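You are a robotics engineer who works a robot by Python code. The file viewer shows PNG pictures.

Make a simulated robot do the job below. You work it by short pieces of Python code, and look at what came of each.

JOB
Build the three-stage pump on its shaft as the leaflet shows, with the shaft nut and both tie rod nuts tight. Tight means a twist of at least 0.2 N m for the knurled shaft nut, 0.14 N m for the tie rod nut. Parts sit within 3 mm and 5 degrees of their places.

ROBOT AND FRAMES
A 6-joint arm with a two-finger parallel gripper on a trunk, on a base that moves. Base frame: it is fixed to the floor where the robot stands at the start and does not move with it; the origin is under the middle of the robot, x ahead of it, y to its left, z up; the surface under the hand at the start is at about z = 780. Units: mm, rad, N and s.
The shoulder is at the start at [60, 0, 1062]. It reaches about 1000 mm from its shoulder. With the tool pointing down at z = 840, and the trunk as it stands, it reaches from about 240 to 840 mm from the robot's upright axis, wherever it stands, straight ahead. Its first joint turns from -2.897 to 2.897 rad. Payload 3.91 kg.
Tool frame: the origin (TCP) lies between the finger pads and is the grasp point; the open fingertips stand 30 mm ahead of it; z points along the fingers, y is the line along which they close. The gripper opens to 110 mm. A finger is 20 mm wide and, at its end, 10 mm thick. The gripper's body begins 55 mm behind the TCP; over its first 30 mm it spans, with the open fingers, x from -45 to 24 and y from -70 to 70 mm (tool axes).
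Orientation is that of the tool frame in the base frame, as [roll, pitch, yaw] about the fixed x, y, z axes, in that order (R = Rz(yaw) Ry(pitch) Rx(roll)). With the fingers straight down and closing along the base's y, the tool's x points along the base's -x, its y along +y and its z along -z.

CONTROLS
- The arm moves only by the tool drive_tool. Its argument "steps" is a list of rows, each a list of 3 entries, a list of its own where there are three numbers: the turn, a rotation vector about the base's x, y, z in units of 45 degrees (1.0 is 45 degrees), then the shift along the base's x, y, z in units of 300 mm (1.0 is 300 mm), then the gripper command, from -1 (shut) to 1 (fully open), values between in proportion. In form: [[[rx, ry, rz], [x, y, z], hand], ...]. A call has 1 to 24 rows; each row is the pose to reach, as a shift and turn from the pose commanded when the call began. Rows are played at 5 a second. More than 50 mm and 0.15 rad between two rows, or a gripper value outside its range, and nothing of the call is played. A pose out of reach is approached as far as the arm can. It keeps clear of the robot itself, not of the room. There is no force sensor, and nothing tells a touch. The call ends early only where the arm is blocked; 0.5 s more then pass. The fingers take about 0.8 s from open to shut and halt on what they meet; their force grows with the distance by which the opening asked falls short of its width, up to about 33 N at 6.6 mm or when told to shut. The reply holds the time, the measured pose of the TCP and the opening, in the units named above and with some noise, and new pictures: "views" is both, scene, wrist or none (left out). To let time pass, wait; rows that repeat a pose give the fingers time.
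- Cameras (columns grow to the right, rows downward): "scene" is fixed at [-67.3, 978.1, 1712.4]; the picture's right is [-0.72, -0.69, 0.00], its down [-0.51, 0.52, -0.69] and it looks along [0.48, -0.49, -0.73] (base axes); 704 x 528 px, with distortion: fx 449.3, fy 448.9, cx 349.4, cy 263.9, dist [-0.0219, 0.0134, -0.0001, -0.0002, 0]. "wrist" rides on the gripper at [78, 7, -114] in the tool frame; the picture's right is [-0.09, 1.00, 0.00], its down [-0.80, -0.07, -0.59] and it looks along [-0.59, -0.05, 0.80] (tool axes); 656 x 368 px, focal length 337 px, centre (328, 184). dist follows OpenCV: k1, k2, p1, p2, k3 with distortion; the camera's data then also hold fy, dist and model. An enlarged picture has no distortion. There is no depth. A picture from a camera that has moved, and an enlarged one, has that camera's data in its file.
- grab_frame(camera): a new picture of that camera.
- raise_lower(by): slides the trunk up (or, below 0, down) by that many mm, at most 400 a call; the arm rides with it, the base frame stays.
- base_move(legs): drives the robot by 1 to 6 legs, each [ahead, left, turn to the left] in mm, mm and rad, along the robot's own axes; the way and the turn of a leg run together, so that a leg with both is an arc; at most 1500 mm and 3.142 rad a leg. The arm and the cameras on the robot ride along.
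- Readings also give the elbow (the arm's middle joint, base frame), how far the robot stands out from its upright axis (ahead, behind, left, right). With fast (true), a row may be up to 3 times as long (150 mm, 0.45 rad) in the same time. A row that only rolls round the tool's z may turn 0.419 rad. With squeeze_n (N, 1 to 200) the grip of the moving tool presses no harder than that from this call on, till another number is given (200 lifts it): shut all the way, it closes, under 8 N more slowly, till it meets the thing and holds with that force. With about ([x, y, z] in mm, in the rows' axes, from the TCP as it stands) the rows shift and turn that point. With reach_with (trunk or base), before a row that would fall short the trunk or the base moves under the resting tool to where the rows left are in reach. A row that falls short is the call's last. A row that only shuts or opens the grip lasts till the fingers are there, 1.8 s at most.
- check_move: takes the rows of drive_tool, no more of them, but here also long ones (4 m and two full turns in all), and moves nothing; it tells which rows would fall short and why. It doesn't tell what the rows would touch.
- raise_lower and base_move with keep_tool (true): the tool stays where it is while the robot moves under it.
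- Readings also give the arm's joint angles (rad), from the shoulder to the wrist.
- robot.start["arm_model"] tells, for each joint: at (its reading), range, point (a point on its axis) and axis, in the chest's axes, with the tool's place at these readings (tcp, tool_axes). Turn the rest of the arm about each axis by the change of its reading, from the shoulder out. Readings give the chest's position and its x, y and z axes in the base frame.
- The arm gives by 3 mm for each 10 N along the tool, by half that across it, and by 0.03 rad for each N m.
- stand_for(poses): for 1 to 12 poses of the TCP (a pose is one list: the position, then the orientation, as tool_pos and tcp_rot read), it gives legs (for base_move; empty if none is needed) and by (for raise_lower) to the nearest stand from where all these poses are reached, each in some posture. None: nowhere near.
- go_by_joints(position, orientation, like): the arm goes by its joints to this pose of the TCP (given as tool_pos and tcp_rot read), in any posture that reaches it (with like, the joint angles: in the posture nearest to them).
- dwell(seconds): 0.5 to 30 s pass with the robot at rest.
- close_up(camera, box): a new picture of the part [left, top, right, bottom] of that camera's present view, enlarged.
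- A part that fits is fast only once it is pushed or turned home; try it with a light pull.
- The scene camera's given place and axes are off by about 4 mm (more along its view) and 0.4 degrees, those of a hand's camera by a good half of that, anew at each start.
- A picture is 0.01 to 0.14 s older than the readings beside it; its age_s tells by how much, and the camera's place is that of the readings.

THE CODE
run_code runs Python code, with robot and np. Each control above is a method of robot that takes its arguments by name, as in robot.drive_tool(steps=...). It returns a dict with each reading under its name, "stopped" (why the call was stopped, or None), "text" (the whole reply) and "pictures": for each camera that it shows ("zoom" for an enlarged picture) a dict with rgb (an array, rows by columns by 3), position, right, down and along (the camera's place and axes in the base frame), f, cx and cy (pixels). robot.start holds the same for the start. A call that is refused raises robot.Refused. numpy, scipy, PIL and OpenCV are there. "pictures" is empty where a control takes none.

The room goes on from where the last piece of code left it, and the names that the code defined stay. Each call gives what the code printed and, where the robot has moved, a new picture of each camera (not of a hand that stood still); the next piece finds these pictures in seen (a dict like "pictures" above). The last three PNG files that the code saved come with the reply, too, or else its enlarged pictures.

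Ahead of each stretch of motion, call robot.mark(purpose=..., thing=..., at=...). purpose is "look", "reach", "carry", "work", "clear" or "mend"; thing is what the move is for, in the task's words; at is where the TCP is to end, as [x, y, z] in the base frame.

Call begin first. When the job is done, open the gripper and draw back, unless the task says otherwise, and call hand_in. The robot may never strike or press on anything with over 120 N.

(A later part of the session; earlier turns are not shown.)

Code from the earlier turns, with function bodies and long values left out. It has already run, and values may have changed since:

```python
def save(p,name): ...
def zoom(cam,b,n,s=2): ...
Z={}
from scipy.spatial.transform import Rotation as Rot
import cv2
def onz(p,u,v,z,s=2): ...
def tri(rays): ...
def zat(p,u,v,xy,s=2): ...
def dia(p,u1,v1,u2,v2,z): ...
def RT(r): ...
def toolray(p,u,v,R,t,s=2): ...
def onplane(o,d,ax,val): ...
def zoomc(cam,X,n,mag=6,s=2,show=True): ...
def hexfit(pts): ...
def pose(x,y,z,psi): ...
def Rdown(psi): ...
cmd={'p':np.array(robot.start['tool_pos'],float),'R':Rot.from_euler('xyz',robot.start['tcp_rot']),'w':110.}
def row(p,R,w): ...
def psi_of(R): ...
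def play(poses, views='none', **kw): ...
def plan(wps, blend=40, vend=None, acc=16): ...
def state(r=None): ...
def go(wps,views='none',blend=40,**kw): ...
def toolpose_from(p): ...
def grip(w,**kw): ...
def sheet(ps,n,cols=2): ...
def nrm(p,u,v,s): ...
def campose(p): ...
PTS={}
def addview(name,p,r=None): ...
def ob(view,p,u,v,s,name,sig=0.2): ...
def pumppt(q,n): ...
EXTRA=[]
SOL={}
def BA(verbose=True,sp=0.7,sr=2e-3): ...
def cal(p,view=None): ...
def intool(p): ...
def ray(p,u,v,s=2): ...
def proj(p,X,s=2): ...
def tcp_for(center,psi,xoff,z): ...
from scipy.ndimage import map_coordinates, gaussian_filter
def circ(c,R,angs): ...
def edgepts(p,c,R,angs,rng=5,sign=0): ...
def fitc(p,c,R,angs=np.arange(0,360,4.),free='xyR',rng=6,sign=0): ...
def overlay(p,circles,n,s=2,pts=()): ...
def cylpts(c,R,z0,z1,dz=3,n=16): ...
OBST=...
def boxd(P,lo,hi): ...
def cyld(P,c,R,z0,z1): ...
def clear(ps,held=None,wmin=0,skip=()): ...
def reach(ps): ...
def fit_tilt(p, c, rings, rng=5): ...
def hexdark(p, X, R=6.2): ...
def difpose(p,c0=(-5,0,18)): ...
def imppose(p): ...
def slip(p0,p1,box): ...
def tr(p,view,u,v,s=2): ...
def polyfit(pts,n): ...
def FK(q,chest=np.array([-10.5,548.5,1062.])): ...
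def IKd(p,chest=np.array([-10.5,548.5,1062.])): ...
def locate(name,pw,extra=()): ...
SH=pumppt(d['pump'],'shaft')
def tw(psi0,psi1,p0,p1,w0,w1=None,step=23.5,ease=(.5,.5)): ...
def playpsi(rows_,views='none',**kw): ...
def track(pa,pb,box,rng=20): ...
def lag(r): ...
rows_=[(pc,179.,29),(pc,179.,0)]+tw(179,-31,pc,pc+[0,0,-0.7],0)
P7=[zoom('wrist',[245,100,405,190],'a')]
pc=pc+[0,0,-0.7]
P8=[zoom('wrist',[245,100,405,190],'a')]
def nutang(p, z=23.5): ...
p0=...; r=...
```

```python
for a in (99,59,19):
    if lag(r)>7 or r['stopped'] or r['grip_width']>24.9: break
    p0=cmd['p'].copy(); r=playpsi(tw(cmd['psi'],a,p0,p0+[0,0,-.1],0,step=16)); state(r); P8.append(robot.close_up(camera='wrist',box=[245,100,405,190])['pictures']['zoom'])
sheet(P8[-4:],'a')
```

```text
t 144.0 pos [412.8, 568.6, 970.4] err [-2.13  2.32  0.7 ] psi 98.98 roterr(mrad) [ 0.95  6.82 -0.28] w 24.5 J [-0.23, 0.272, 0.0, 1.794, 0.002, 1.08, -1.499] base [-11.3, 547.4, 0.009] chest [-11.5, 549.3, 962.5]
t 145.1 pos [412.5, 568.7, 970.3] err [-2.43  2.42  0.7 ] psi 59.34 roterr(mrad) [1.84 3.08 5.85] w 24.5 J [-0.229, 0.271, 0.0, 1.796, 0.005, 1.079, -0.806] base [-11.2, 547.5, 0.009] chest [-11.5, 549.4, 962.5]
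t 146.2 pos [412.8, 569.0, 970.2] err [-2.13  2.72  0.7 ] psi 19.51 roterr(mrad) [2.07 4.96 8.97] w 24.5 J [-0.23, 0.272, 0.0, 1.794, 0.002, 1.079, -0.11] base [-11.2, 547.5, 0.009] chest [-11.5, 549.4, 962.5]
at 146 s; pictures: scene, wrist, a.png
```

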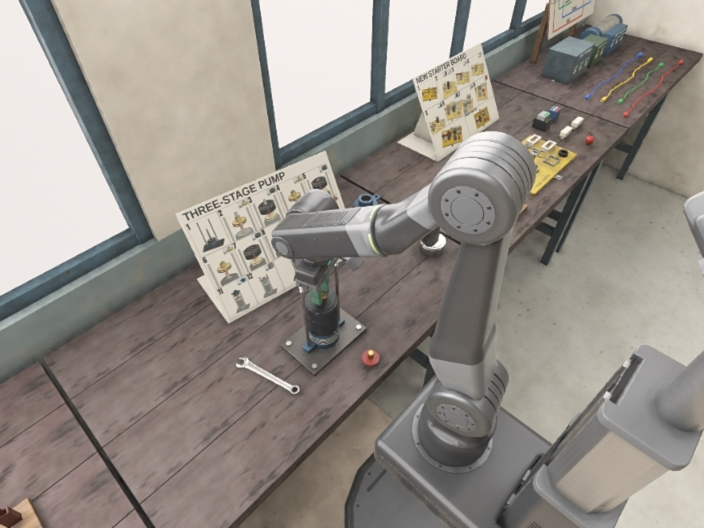

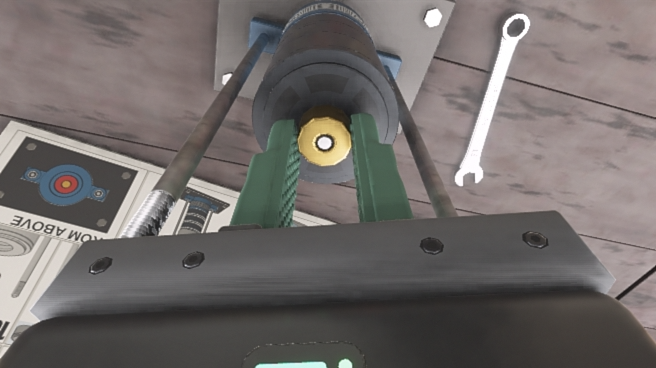

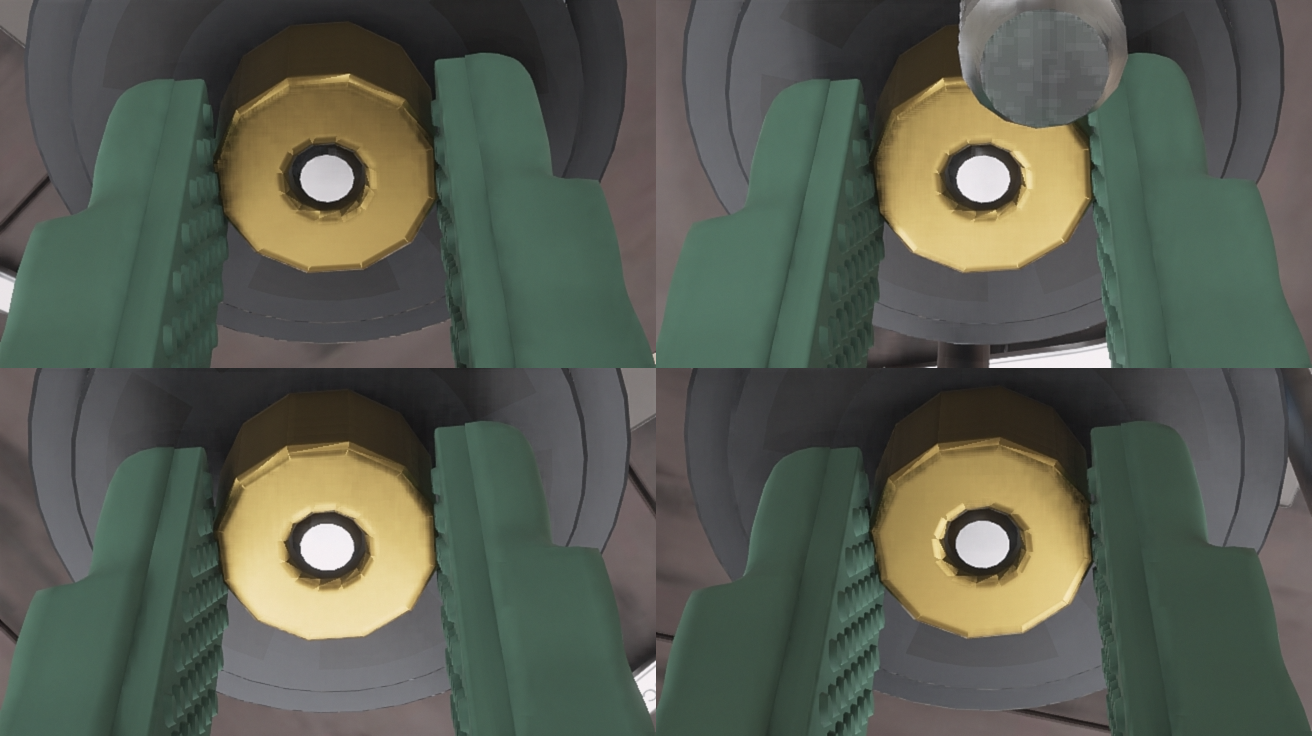

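```python
p0=cmd['p'].copy(); r=playpsi(tw(cmd['psi'],-6,p0,p0,0,step=10)); state(r); P8.append(zoom('wrist',[245,100,405,190],'a'))
Z['s9']=zoomc('scene',[414,568,945],'c',mag=14)
```

```text
t 147.3 pos [412.9, 568.9, 970.1] err [-2.03  2.62  0.6 ] psi -5.53 roterr(mrad) [1.69 0.83 8.13] w 24.6 J [-0.229, 0.269, 0.0, 1.798, 0.003, 1.073, 0.326] base [-11.2, 547.5, 0.009] chest [-11.2, 549.6, 962.5]
a {'position': [337.4, 581.4, 1084.3], 'right': [0.1838, 0.983, 0.003], 'down': [0.7902, -0.1496, 0.5943], 'along': [0.5846, -0.1069, -0.8042], 'f': 1376.3, 'cx': 340.3, 'cy': 343.5, 'age_s': 0.024} (368, 656, 3)
at 147 s; pictures: scene, wrist, a.png, c.png
```

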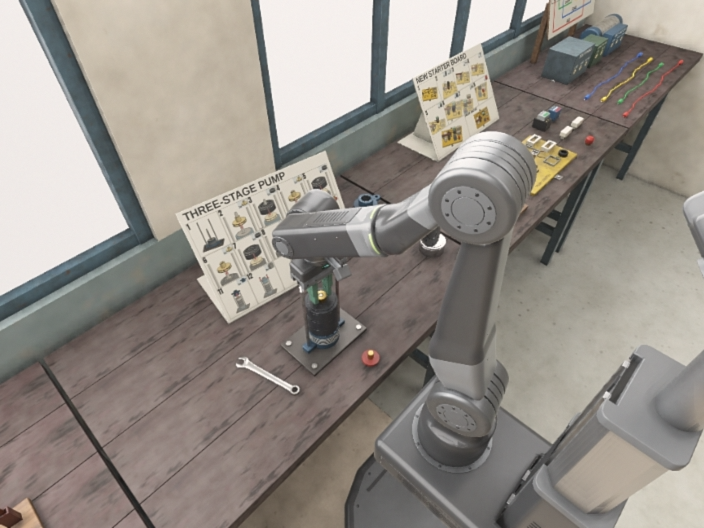

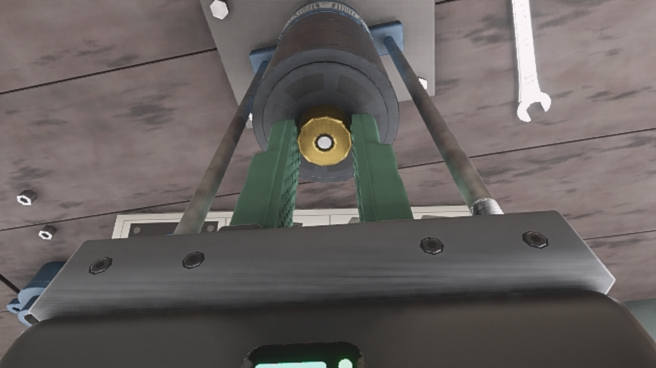

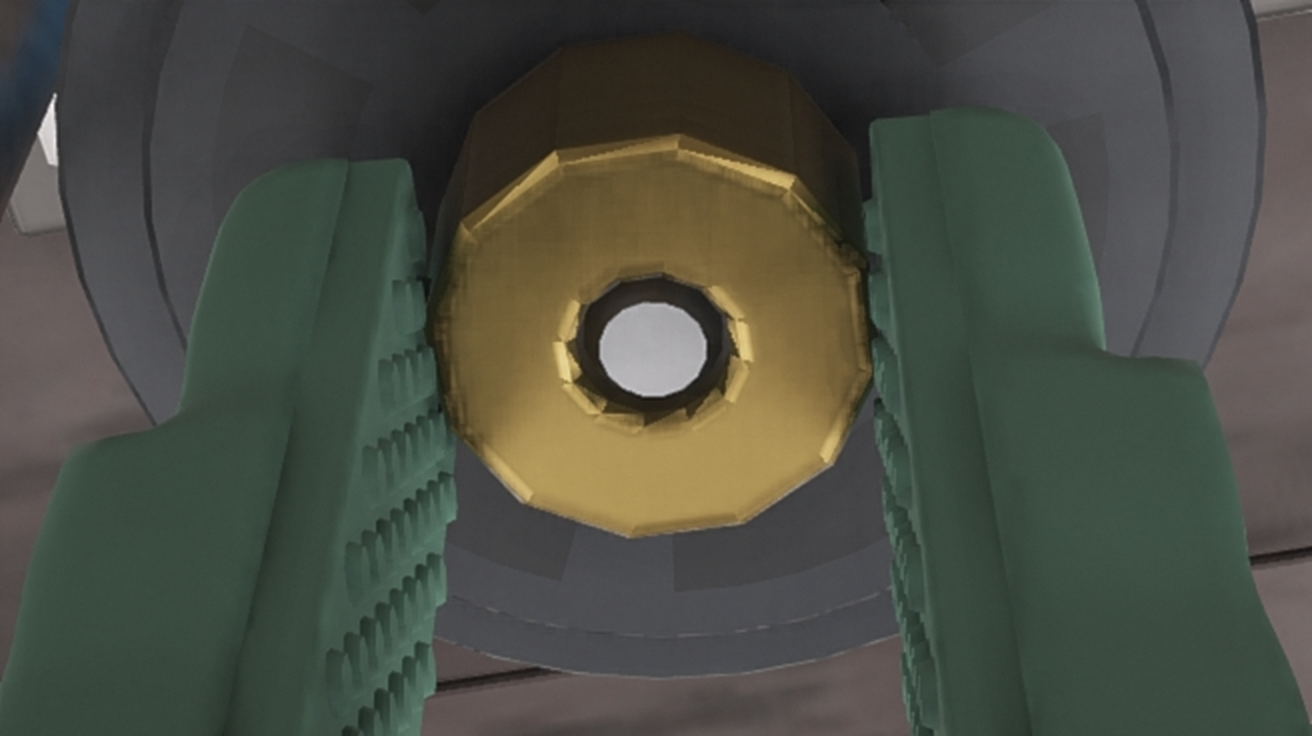

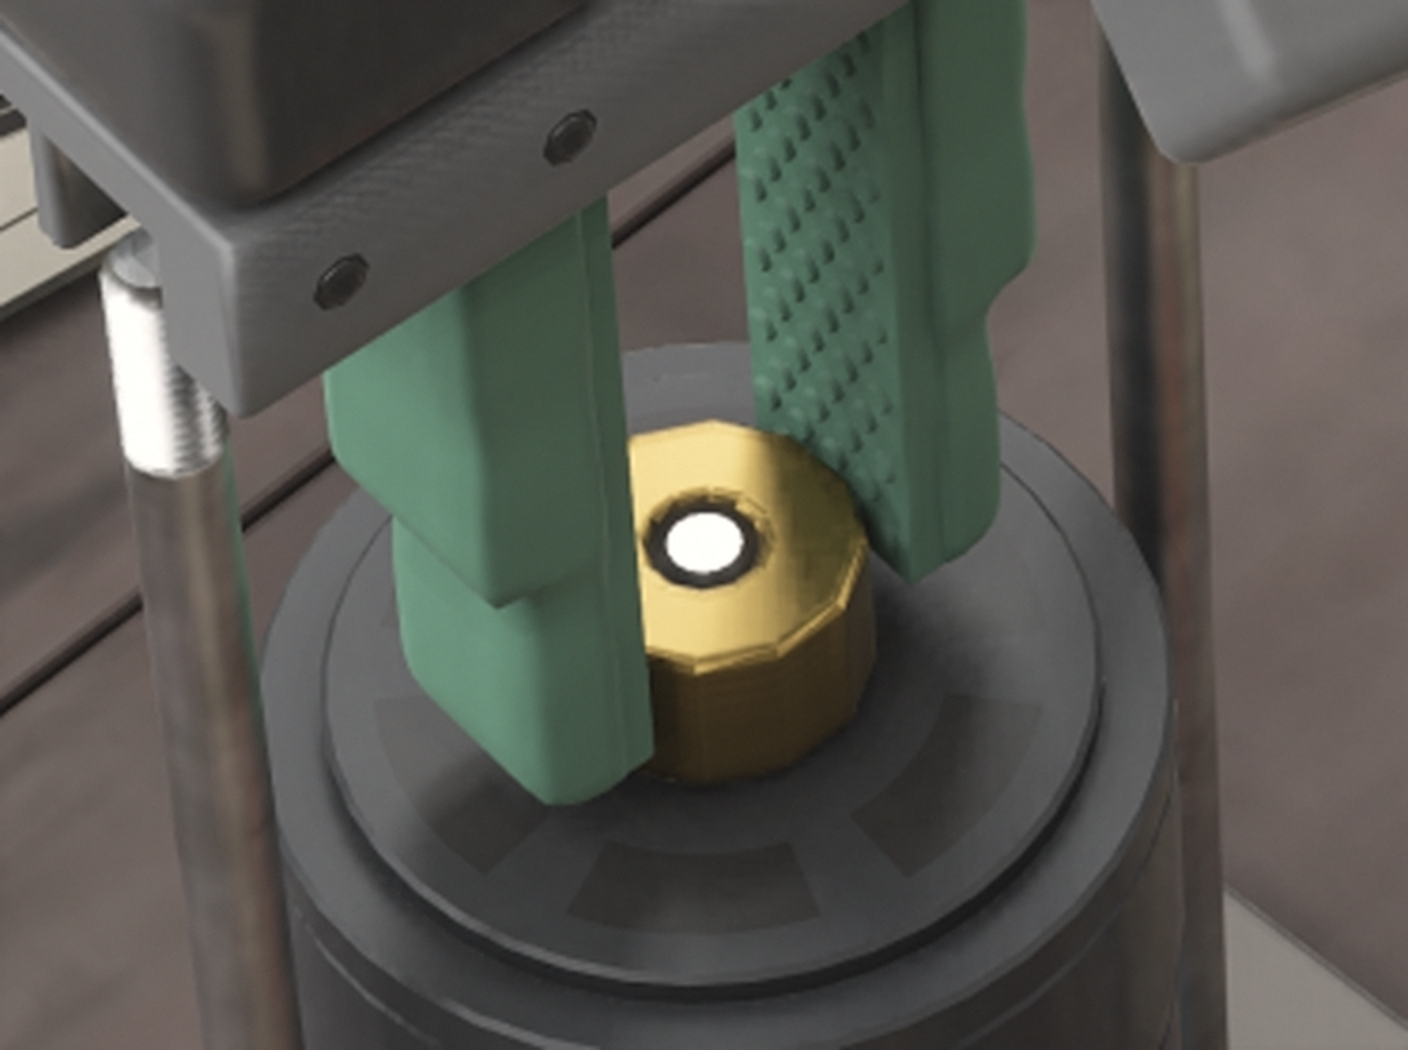

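```python
robot.mark(purpose='clear',thing='shaft nut',at=[414,568,1070])
r=grip(36)
OBST['stack']=np.concatenate([cylpts(SH,38,790,931,n=48),cylpts(SH,13,931,948)]); 
p0=cmd['p'].copy(); OFF=np.array([0.3,1.2,1.5]); ST=SOL['p']['seat']; print(ST)
g=np.array([ST[0],ST[1],ST[2]+8])-OFF
wps=[dict(p=p0+[0,0,30],v=25,b=1),dict(p=p0+[0,0,112],w=44,psi=0,b=35),dict(p=[414,330,1065],psi=60,w=92,b=90),dict(p=g+[0,0,80],psi=90,b=40),dict(p=g,v=22)]
ps=plan(wps); clear(ps); reach(ps)
robot.mark(purpose='reach',thing='valve seat',at=(g+OFF).round().tolist())
r=play(ps); state(r)
Z['st']=zoom('wrist',[170,40,490,235],'a'); Z['s10']=zoomc('scene',[414,568,930],'c',mag=9)
```

```text
grip 35.3 t 148.0
[412.34 134.33 817.87]
{('rodL', 'finger'): (9.5, [415.0, 567.0, 1029.0]), ('rodL', 'body'): (5.7, [415.0, 567.0, 974.0]), ('rodR', 'finger'): (9.5, [415.0, 567.0, 1029.0]), ('rodR', 'body'): (5.7, [415.0, 567.0, 974.0]), ('shaft', 'finger'): (12.2, [415.0, 567.0, 974.0]), ('stack', 'finger'): (4.9, [415.0, 567.0, 978.0])}
every row is in reach
t 153.4 pos [411.0, 134.3, 826.8] err [-1.04  1.17  2.43] psi 89.93 roterr(mrad) [ 5.   -0.6  -1.21] w 91.4 J [0.737, 0.838, 0.0, 1.372, 0.003, 0.934, -2.307] base [-11.2, 547.5, 0.009] chest [-9.7, 547.7, 963.0]
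a {'position': [402.9, 54.6, 941.4], 'right': [-0.996, 0.0896, 0.0024], 'down': [0.0732, 0.7981, 0.5981], 'along': [0.0517, 0.5959, -0.8015], 'f': 635.2, 'cx': 324.2, 'cy': 271.8, 'age_s': 0.028} (368, 656, 3)
at 153 s; pictures: scene, wrist, a.png, c.png
```

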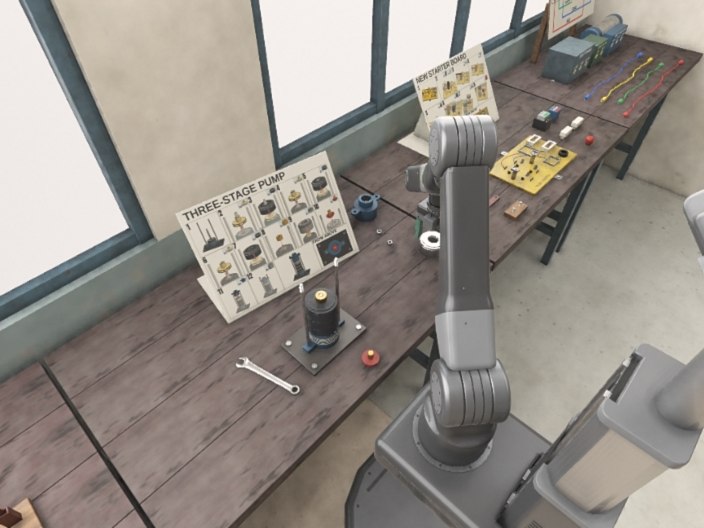

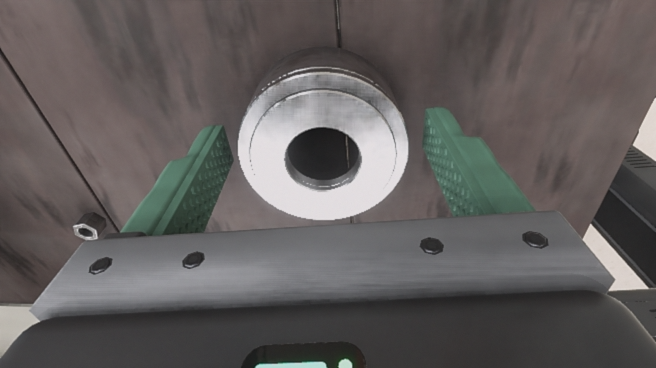

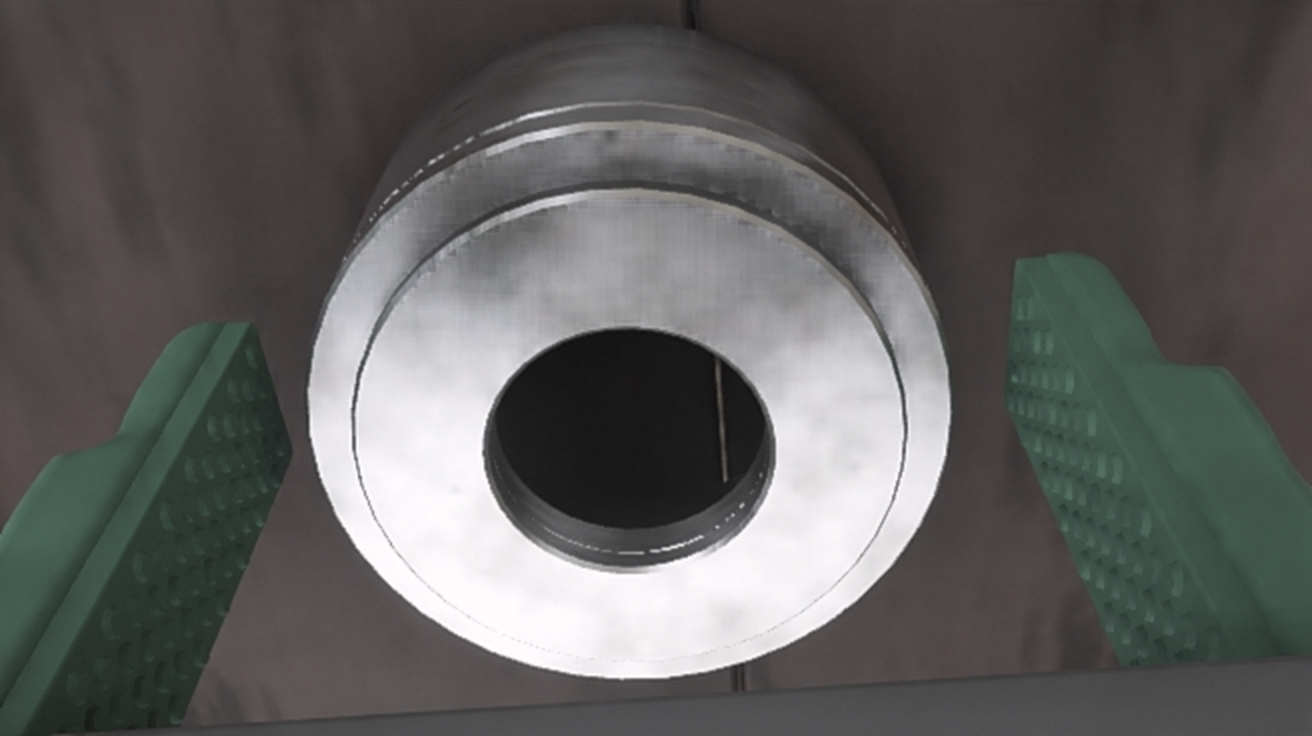

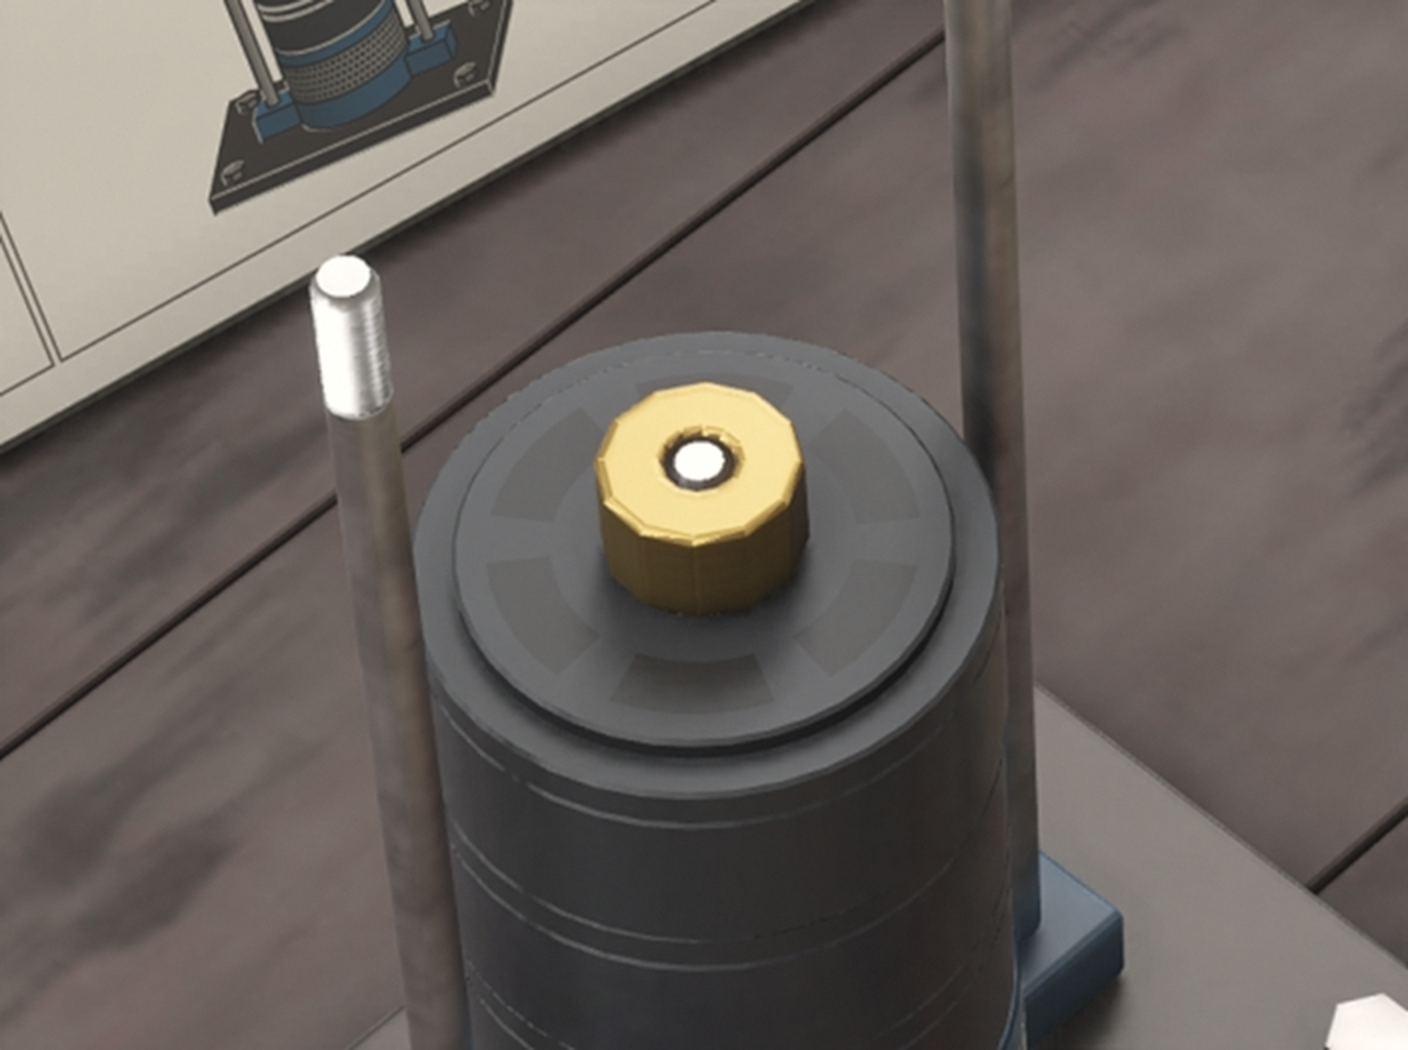

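```python
def seatpose(p,z=8):
    q=intool(p); x=fitc(q,[0,0,z],16.2,sign=1,rng=12)[0]
    y=fitc(q,x[:3]+[0,0,3.7],37,angs=np.r_[100:260:2.],sign=-1,rng=8); print(x,y)
    k=37.0/y[0][3]; c=q['position']+(y[0][:3]-q['position'])*k
    o=q['position']; dd=x[:3]-o; top=o+dd*((c[2]-3.7-o[2])/dd[2]); return top,c,x[3]*((c[2]-3.7-o[2])/dd[2])
print(seatpose(Z['st']))
qd=intool(Z['g3']); print('diffuser outer ref',fitc(qd,[-4.2,.7,17.15+3.7],37,angs=np.r_[100:260:2.],sign=-1,rng=8))
q=cal(Z['r']); c=onz(q,1064,564,817.9); print(c,fitc(q,c,16.2,sign=1,rng=4),fitc(q,[c[0],c[1],779],37,angs=np.r_[80:170:3],free='z',rng=8))
r=grip(0); state(r)
Z['st2']=zoom('wrist',[170,40,490,235],'a'); sp=seatpose(Z['st2']); print(sp)
```

```text
[-0.08 -0.6   8.   16.37] (array([-0.24, -0.67, 11.7 , 36.57]), 0.037, 80)
(array([-1.02, -0.71,  9.47]), array([-1.15, -0.78, 13.17]), np.float64(16.56663959850214))
diffuser outer ref (array([-4.52,  0.71, 20.85, 36.48]), 0.055, 80)
[412.32 134.36 817.9 ] (array([412.23, 134.45, 817.9 ,  16.19]), 0.105, 90) (array([412.32, 134.36, 779.13,  37.  ]), 0.154, 27)
grip 73.6 t 154.7
t 154.7 pos [410.8, 134.4, 827.0] err [-1.24  1.27  2.63] psi 90.05 roterr(mrad) [ 1.   -3.59  0.79] w 73.6 J [0.737, 0.836, 0.0, 1.375, 0.003, 0.925, -2.307] base [-11.2, 547.5, 0.009] chest [-9.7, 547.8, 963.0]
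a {'position': [402.4, 57.2, 940.4], 'right': [-0.996, 0.0891, -0.0054], 'down': [0.0683, 0.8004, 0.5956], 'along': [0.0575, 0.5929, -0.8032], 'f': 635.2, 'cx': 324.2, 'cy': 271.8, 'age_s': 0.032} (368, 656, 3)
[-0.    0.01  8.   16.38] (array([-0.38,  0.06, 11.7 , 36.46]), 0.036, 80)
(array([-1.17, -0.12,  9.83]), array([-1.52, -0.07, 13.53]), np.float64(16.631535711411665))
at 155 s; pictures: scene, wrist, a.png
```

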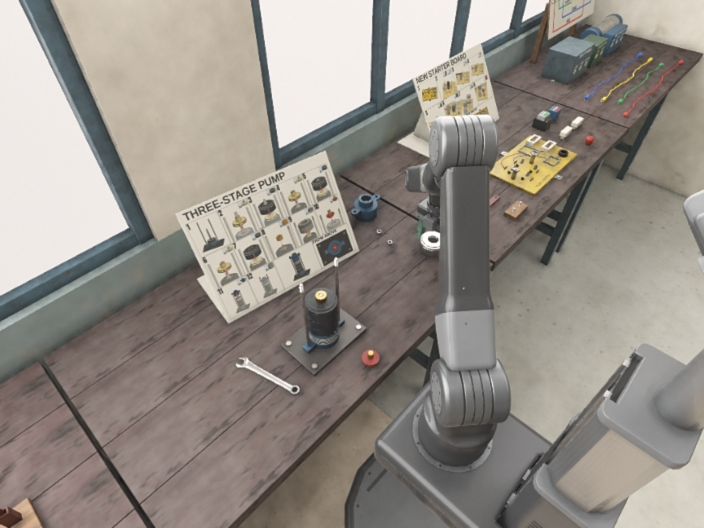

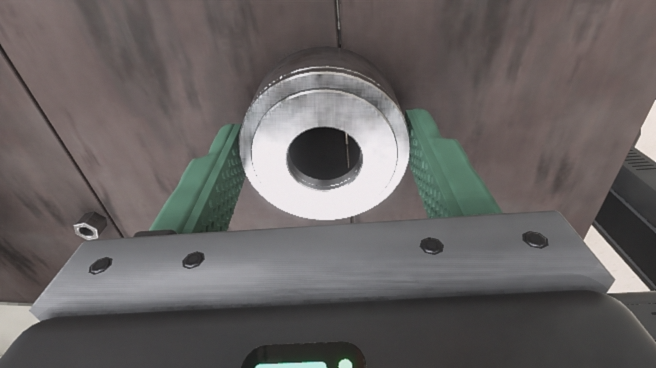

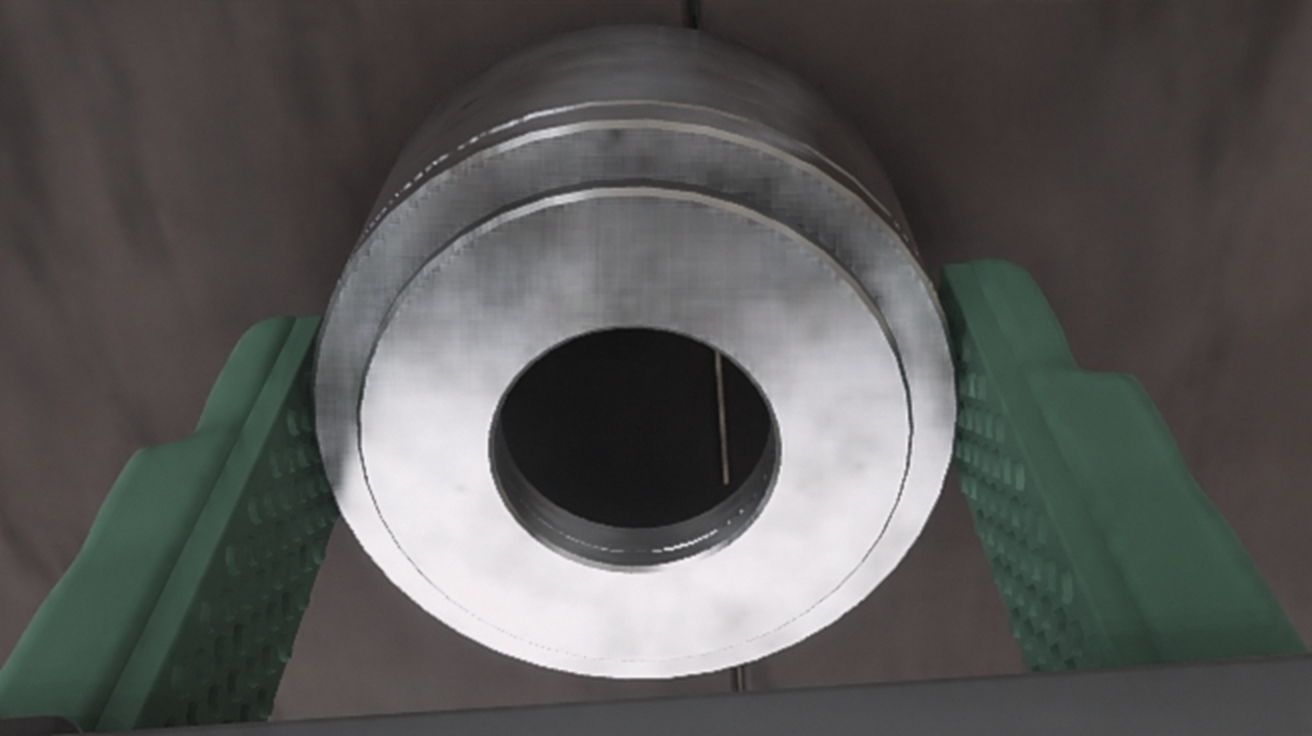

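```python
hs=np.array([0,0,8.]); OFF=np.array([-0.6,1.5,1.6]); D=SOL['p']['d3']
t=np.array([SH[0],SH[1]+.2,990])-OFF; p0=cmd['p'].copy()
wps=[dict(p=p0+[0,0,80],v=35,b=40),dict(p=[414,400,1108],psi=80,b=90),dict(p=[t[0],t[1],1108],psi=76,b=28),dict(p=t,v=28)]
ps=plan(wps); clear(ps,held=(hs,37.2,8,48),wmin=73,skip=('shaft','stack'))
robot.mark(purpose='carry',thing='valve seat',at=[414,568,976])
r=play(ps); state(r)
Z['pa']=zoom('wrist',[150,10,490,235],'a'); Z['sa']=zoomc('scene',[414,568,955],'b',mag=9)
```

```text
{('rodL', 'body'): (21.2, [414.0, 568.0, 990.0]), ('rodL', 'held'): (8.8, [414.0, 568.0, 990.0]), ('rodR', 'held'): (8.9, [414.0, 568.0, 990.0])}
t 159.5 pos [413.0, 568.8, 992.2] err [-1.93  2.71  3.8 ] psi 75.95 roterr(mrad) [ 3.54  1.79 -0.85] w 73.6 J [-0.232, 0.236, 0.0, 1.765, 0.003, 1.141, -1.093] base [-11.2, 547.5, 0.009] chest [-9.9, 549.5, 962.6]
a {'position': [386.7, 494.4, 1106.3], 'right': [-0.9448, 0.3274, 0.0014], 'down': [0.2636, 0.7582, 0.5963], 'along': [0.1941, 0.5639, -0.8027], 'f': 550.5, 'cx': 341.1, 'cy': 284.6, 'age_s': 0.048} (368, 656, 3)
at 160 s; pictures: scene, wrist, a.png, b.png
```

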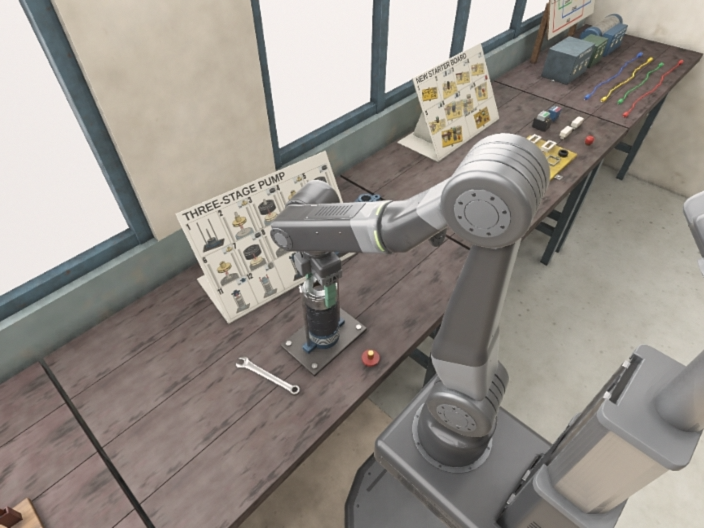

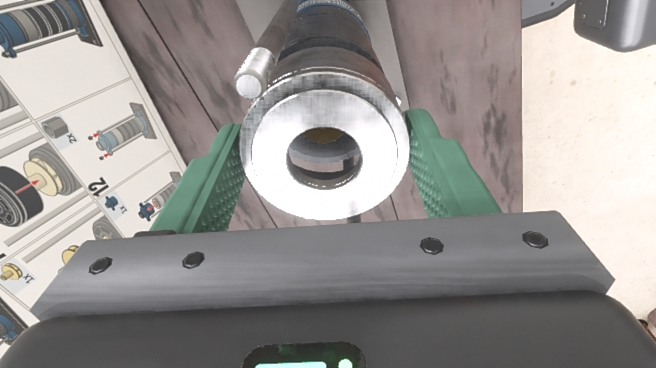

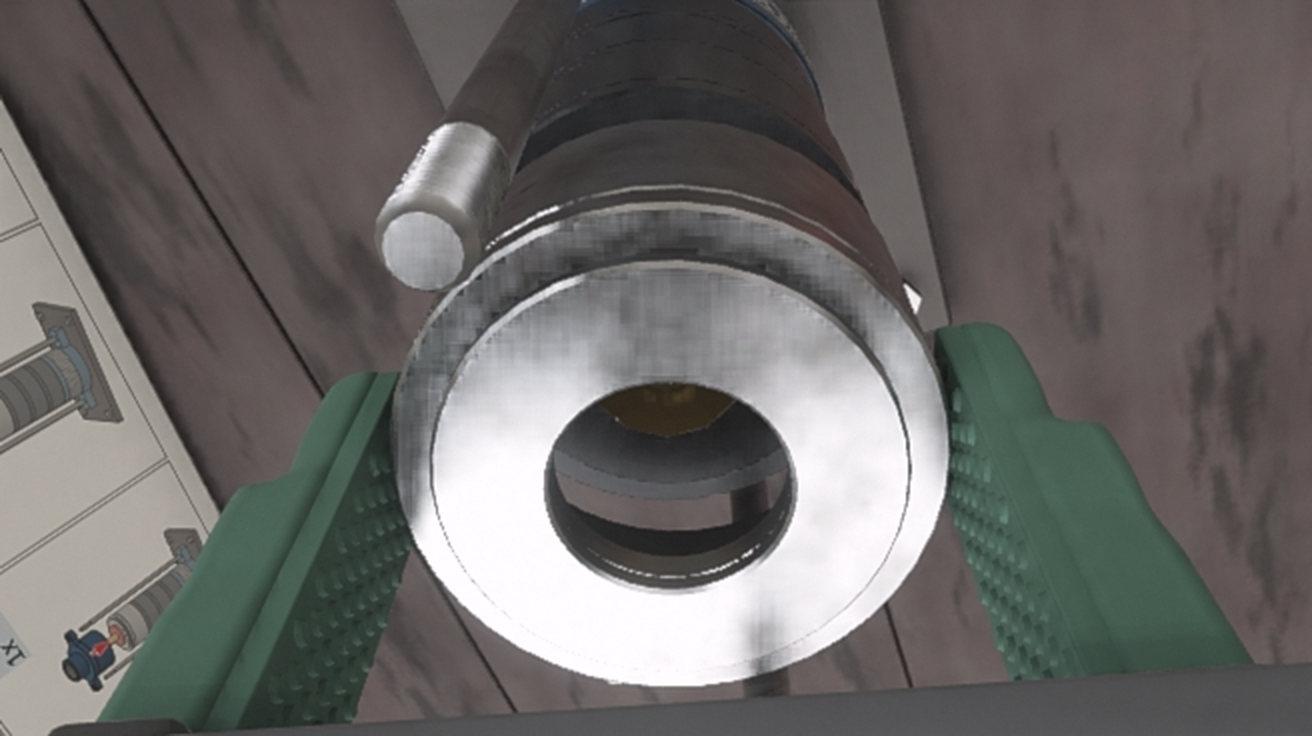

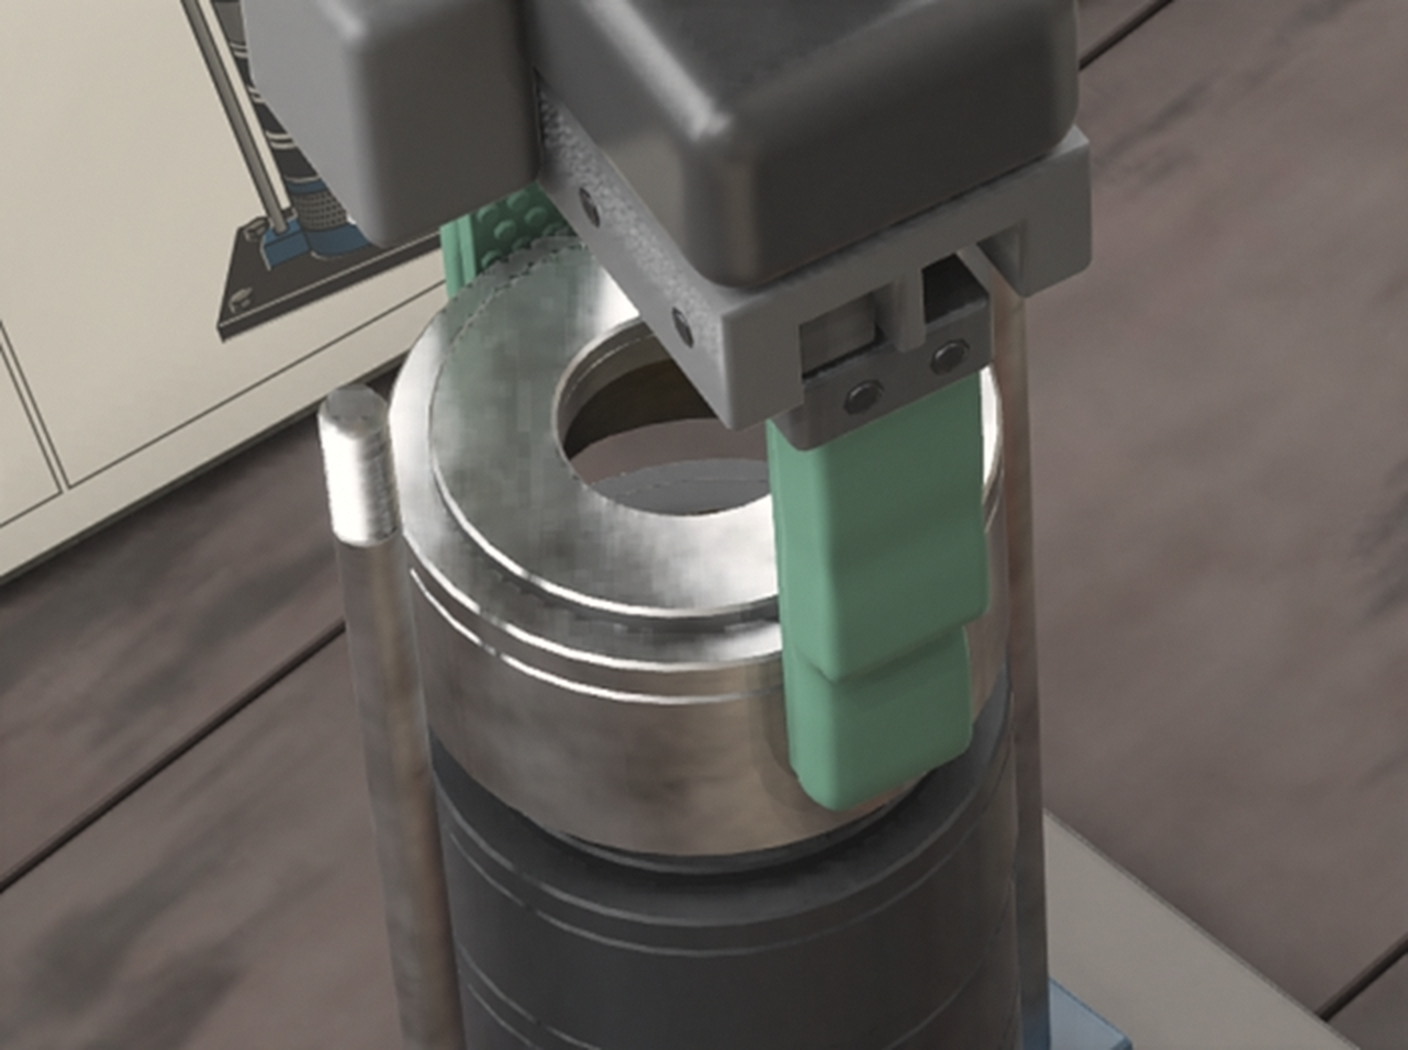

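```python
PTS['T_s1']=np.array([-23,28,-66.]); PTS['T_s2']=np.array([-23,46,-66.])
for vw,k,a,b in [('V','sV',(628,258),(710,364)),('P','sP',(642,288),(723,390)),('L','sL',(618,142),(716,258)),('D','sD',(747,113),(890,177)),('S','sS',(634,140),(733,257)),('H','sH',(641,303),(712,397)),('E','sE',(739,349),(843,398)),('C','sC',(601,23),(716,72)),('X','snS',(833,69),(1119,212))]:
    ob(vw,Z[k],*a,2,'T_s1',.2); ob(vw,Z[k],*b,2,'T_s2',.2)
addview('a',Z['pa']); PTS['T_seat']=hs.copy()
ob('a',Z['sa'],590,207,2,'T_s1',.2); ob('a',Z['sa'],683,327,2,'T_s2',.2)
ob('a',Z['pa'],422,250,2,'P_rodR',.12)
q=intool(Z['pa']); x=fitc(q,hs,16.4,sign=1,rng=5); print(x); ob('a',Z['pa'],*proj(q,x[0][:3])[0],2,'T_seat',.1)
EXTRA.append(lambda d:(d['p']['T_seat'][2]-8)/.5)
q=cal(Z['sa']); x=fitc(q,[413.6,568.6,984],16.3,angs=np.r_[-30:180:3.],free='xy',rng=6); print(x); ob('a',Z['sa'],*proj(q,x[0][:3])[0],2,'T_seat',.2)
overlay(q,[x[0]],'a')
d=BA(True,sp=1.0); Rv,tv=d['v']['a']; SH=pumppt(d['pump'],'shaft'); w=Rv.apply(d['p']['T_seat'])+tv; print(tv,w,SH,'dx',SH-w,(Rv*cmd['R'].inv()).as_rotvec()*1000,'OFF',tv-cmd['p'])
```

```text
(array([-0.04, -0.02,  8.  , 16.36]), 0.039, 70)
(array([411.6 , 569.76, 984.  ,  16.3 ]), 0.145, 64)
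cost 35.28795301723591 n 251
scene [ 4.1  -3.25 -1.39  1.21 -6.61 -2.54] [0.9  1.03 1.15 1.12 0.95 1.65]
wrist [ 1.91 -1.19  0.39 -0.76  1.06  1.71] [0.91 1.19 1.6  0.29 0.21 0.38]
pump [ 414.27  567.51    0.     45.02   75.03  793.57   50.   1024.35  947.28  841.72    1.11] yawdeg 0.2547804558691043
view 0 [ 0.37 -0.24 -0.67  0.39  0.09  0.  ]
view 1 [-0.15  0.17 -0.01 -0.46 -0.42 -0.13]
view 2 [ 0.03 -0.04  0.01  0.46  0.41  0.23]
view B [ 0.54 -0.73 -1.   -0.84 -0.75  0.7 ]
view C [ 0.61 -0.39  0.07  0.88  0.19  0.37]
view D [-0.43 -0.28 -0.67  0.47  1.37 -0.76]
view E [-0.16  0.55  1.03 -1.09 -0.21  0.24]
view H [-1.18 -0.55 -0.08 -0.07  0.14  0.81]
view L [ 1.33  1.58 -1.18  0.11  1.42 -0.5 ]
view P [-0.66  0.03  0.15  0.25 -0.25  0.29]
view S [ 0.24 -1.37  1.08 -1.78 -0.41  0.2 ]
view V [ 1.06  0.28 -0.77  0.26 -0.14 -0.61]
view X [ 0.77  0.52  0.04 -0.36  0.1  -0.15]
view Y [ 0.89 -0.01 -0.11 -0.11  0.09 -0.17]
view Z1 [ 0.06 -0.13  0.    1.36  0.18  0.38]
view Z3 [ 0.11 -0.19 -0.01 -0.31 -1.73  0.26]
view a [-1.15  1.31  2.58  0.41  0.27 -1.1 ]
nut1 [565.51 190.97 789.65]; nut2 [511.86 204.69 789.64]; earA [656.36 203.22 821.55]; earB [656.73 102.64 821.54]; head [656.53 153.04 843.78]; dif1 [391.2  265.56 811.38]; dif2 [375.81 856.   811.38]; dif3 [621.55 846.18 811.38]; imp2 [755.99 779.65 808.36]; imp3 [803.02 161.45 808.36]; snut [291.76 630.81 793.89]; imp1 [295.01 412.29 808.36]; seat [412.18 134.21 817.9 ]; pop [290.91 534.85 810.94]; T_hub1 [-4.82  0.06 18.91]; T_d1 [-4.59  0.05 17.31]; T_hub2 [-4.18  0.09 18.64]; T_d2 [-3.21 -0.   16.53]; T_hub3 [-3.6   0.08 16.72]; T_d3 [-4.05  0.02 17.04]; T_sn [ 0.52  0.06 17.67]; hub3 [414.19 567.9  931.83]; d3 [414.18 567.97 932.17]; sn3 [414.34 567.41 952.59]; T_s1 [-23.1   25.2  -64.29]; T_s2 [-23.15  46.11 -64.53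]; T_seat [-0.39  0.04  8.53]; 
[('s', 'a', 'T_seat', [-0.4, -0.35])]
[413.19 568.41 991.24] [413.23 568.82 982.72] [414.27 567.51 947.28] dx [  1.03  -1.31 -35.43] [2.25 1.4  0.39] OFF [-1.74  2.32  2.84]
at 160 s; pictures: a.png
```

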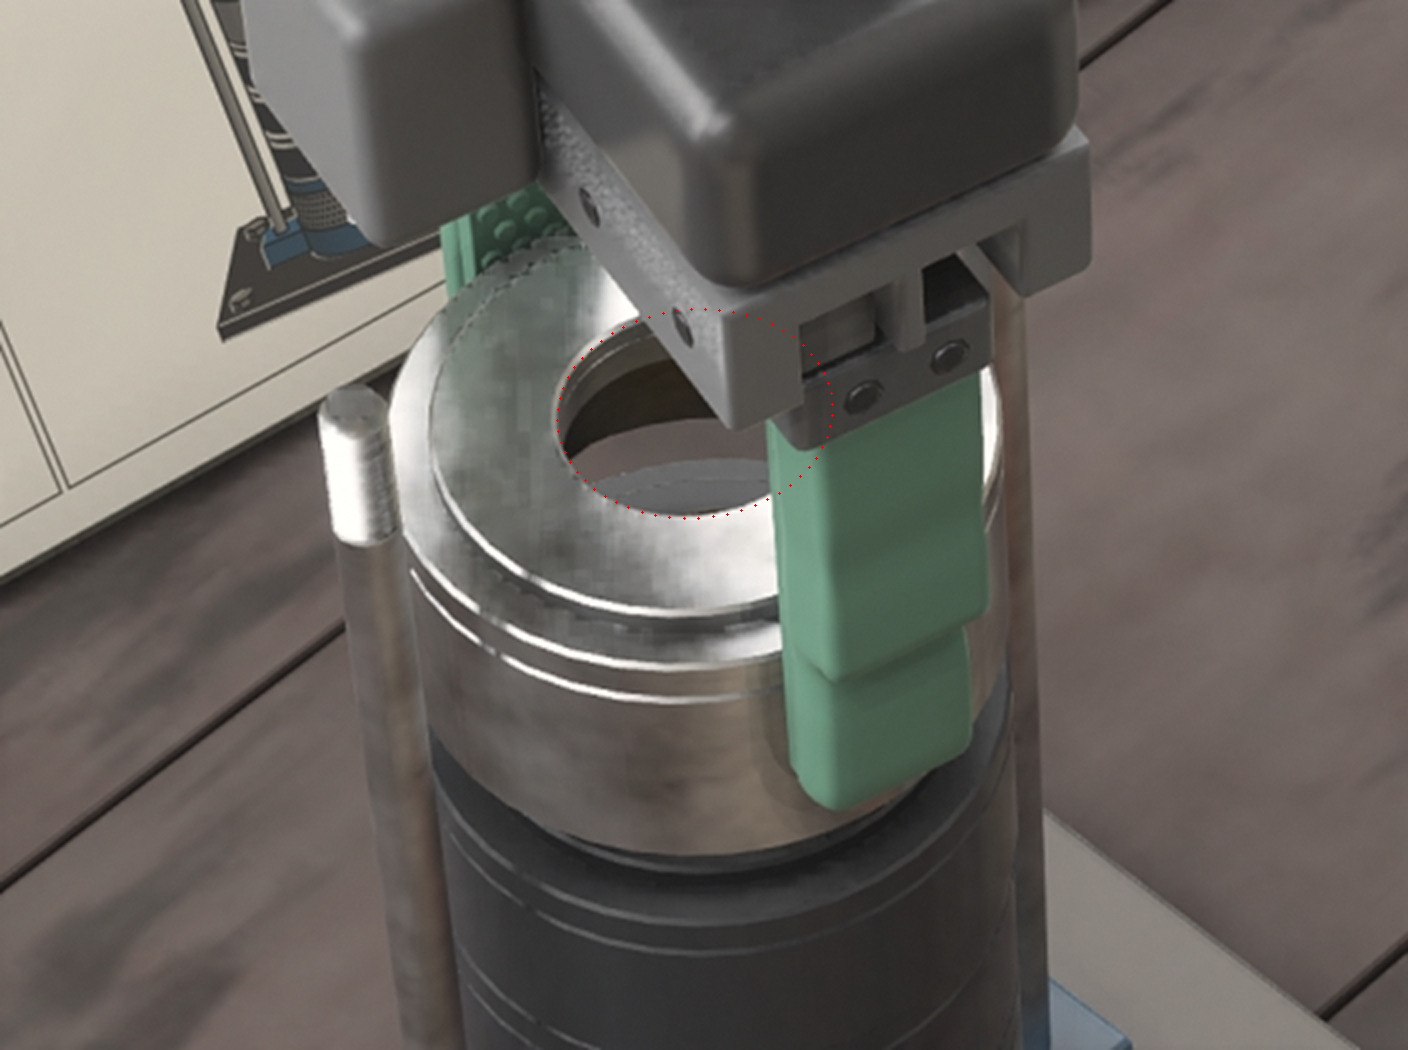

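```python
tg=cmd['p']+[0.8,-0.9,0]
r=go([dict(p=tg+[0,0,-3],v=5,b=2),dict(p=tg+[0,0,-15.3],v=5)])
Z['pb']=zoom('wrist',[150,10,490,235],'a'); Z['sb']=zoomc('scene',[414,568,955],'b',mag=9)
```

```text
4 rows
t 160.5 pos [414.9, 567.7, 978.1] err [-0.83  2.51  5.  ] psi 75.95 roterr(mrad) [ 3.54  1.79 -0.85] w 73.6 J [-0.225, 0.262, 0.0, 1.784, 0.002, 1.096, -1.1] base [-11.2, 547.5, 0.009] chest [-10.1, 549.6, 962.7]
a {'position': [390.0, 492.5, 1090.3], 'right': [-0.9448, 0.3278, -0.0003], 'down': [0.2631, 0.7589, 0.5957], 'along': [0.1955, 0.5627, -0.8032], 'f': 550.5, 'cx': 341.1, 'cy': 284.6, 'age_s': 0.051} (368, 656, 3)
at 161 s; pictures: scene, wrist, a.png, b.png
```

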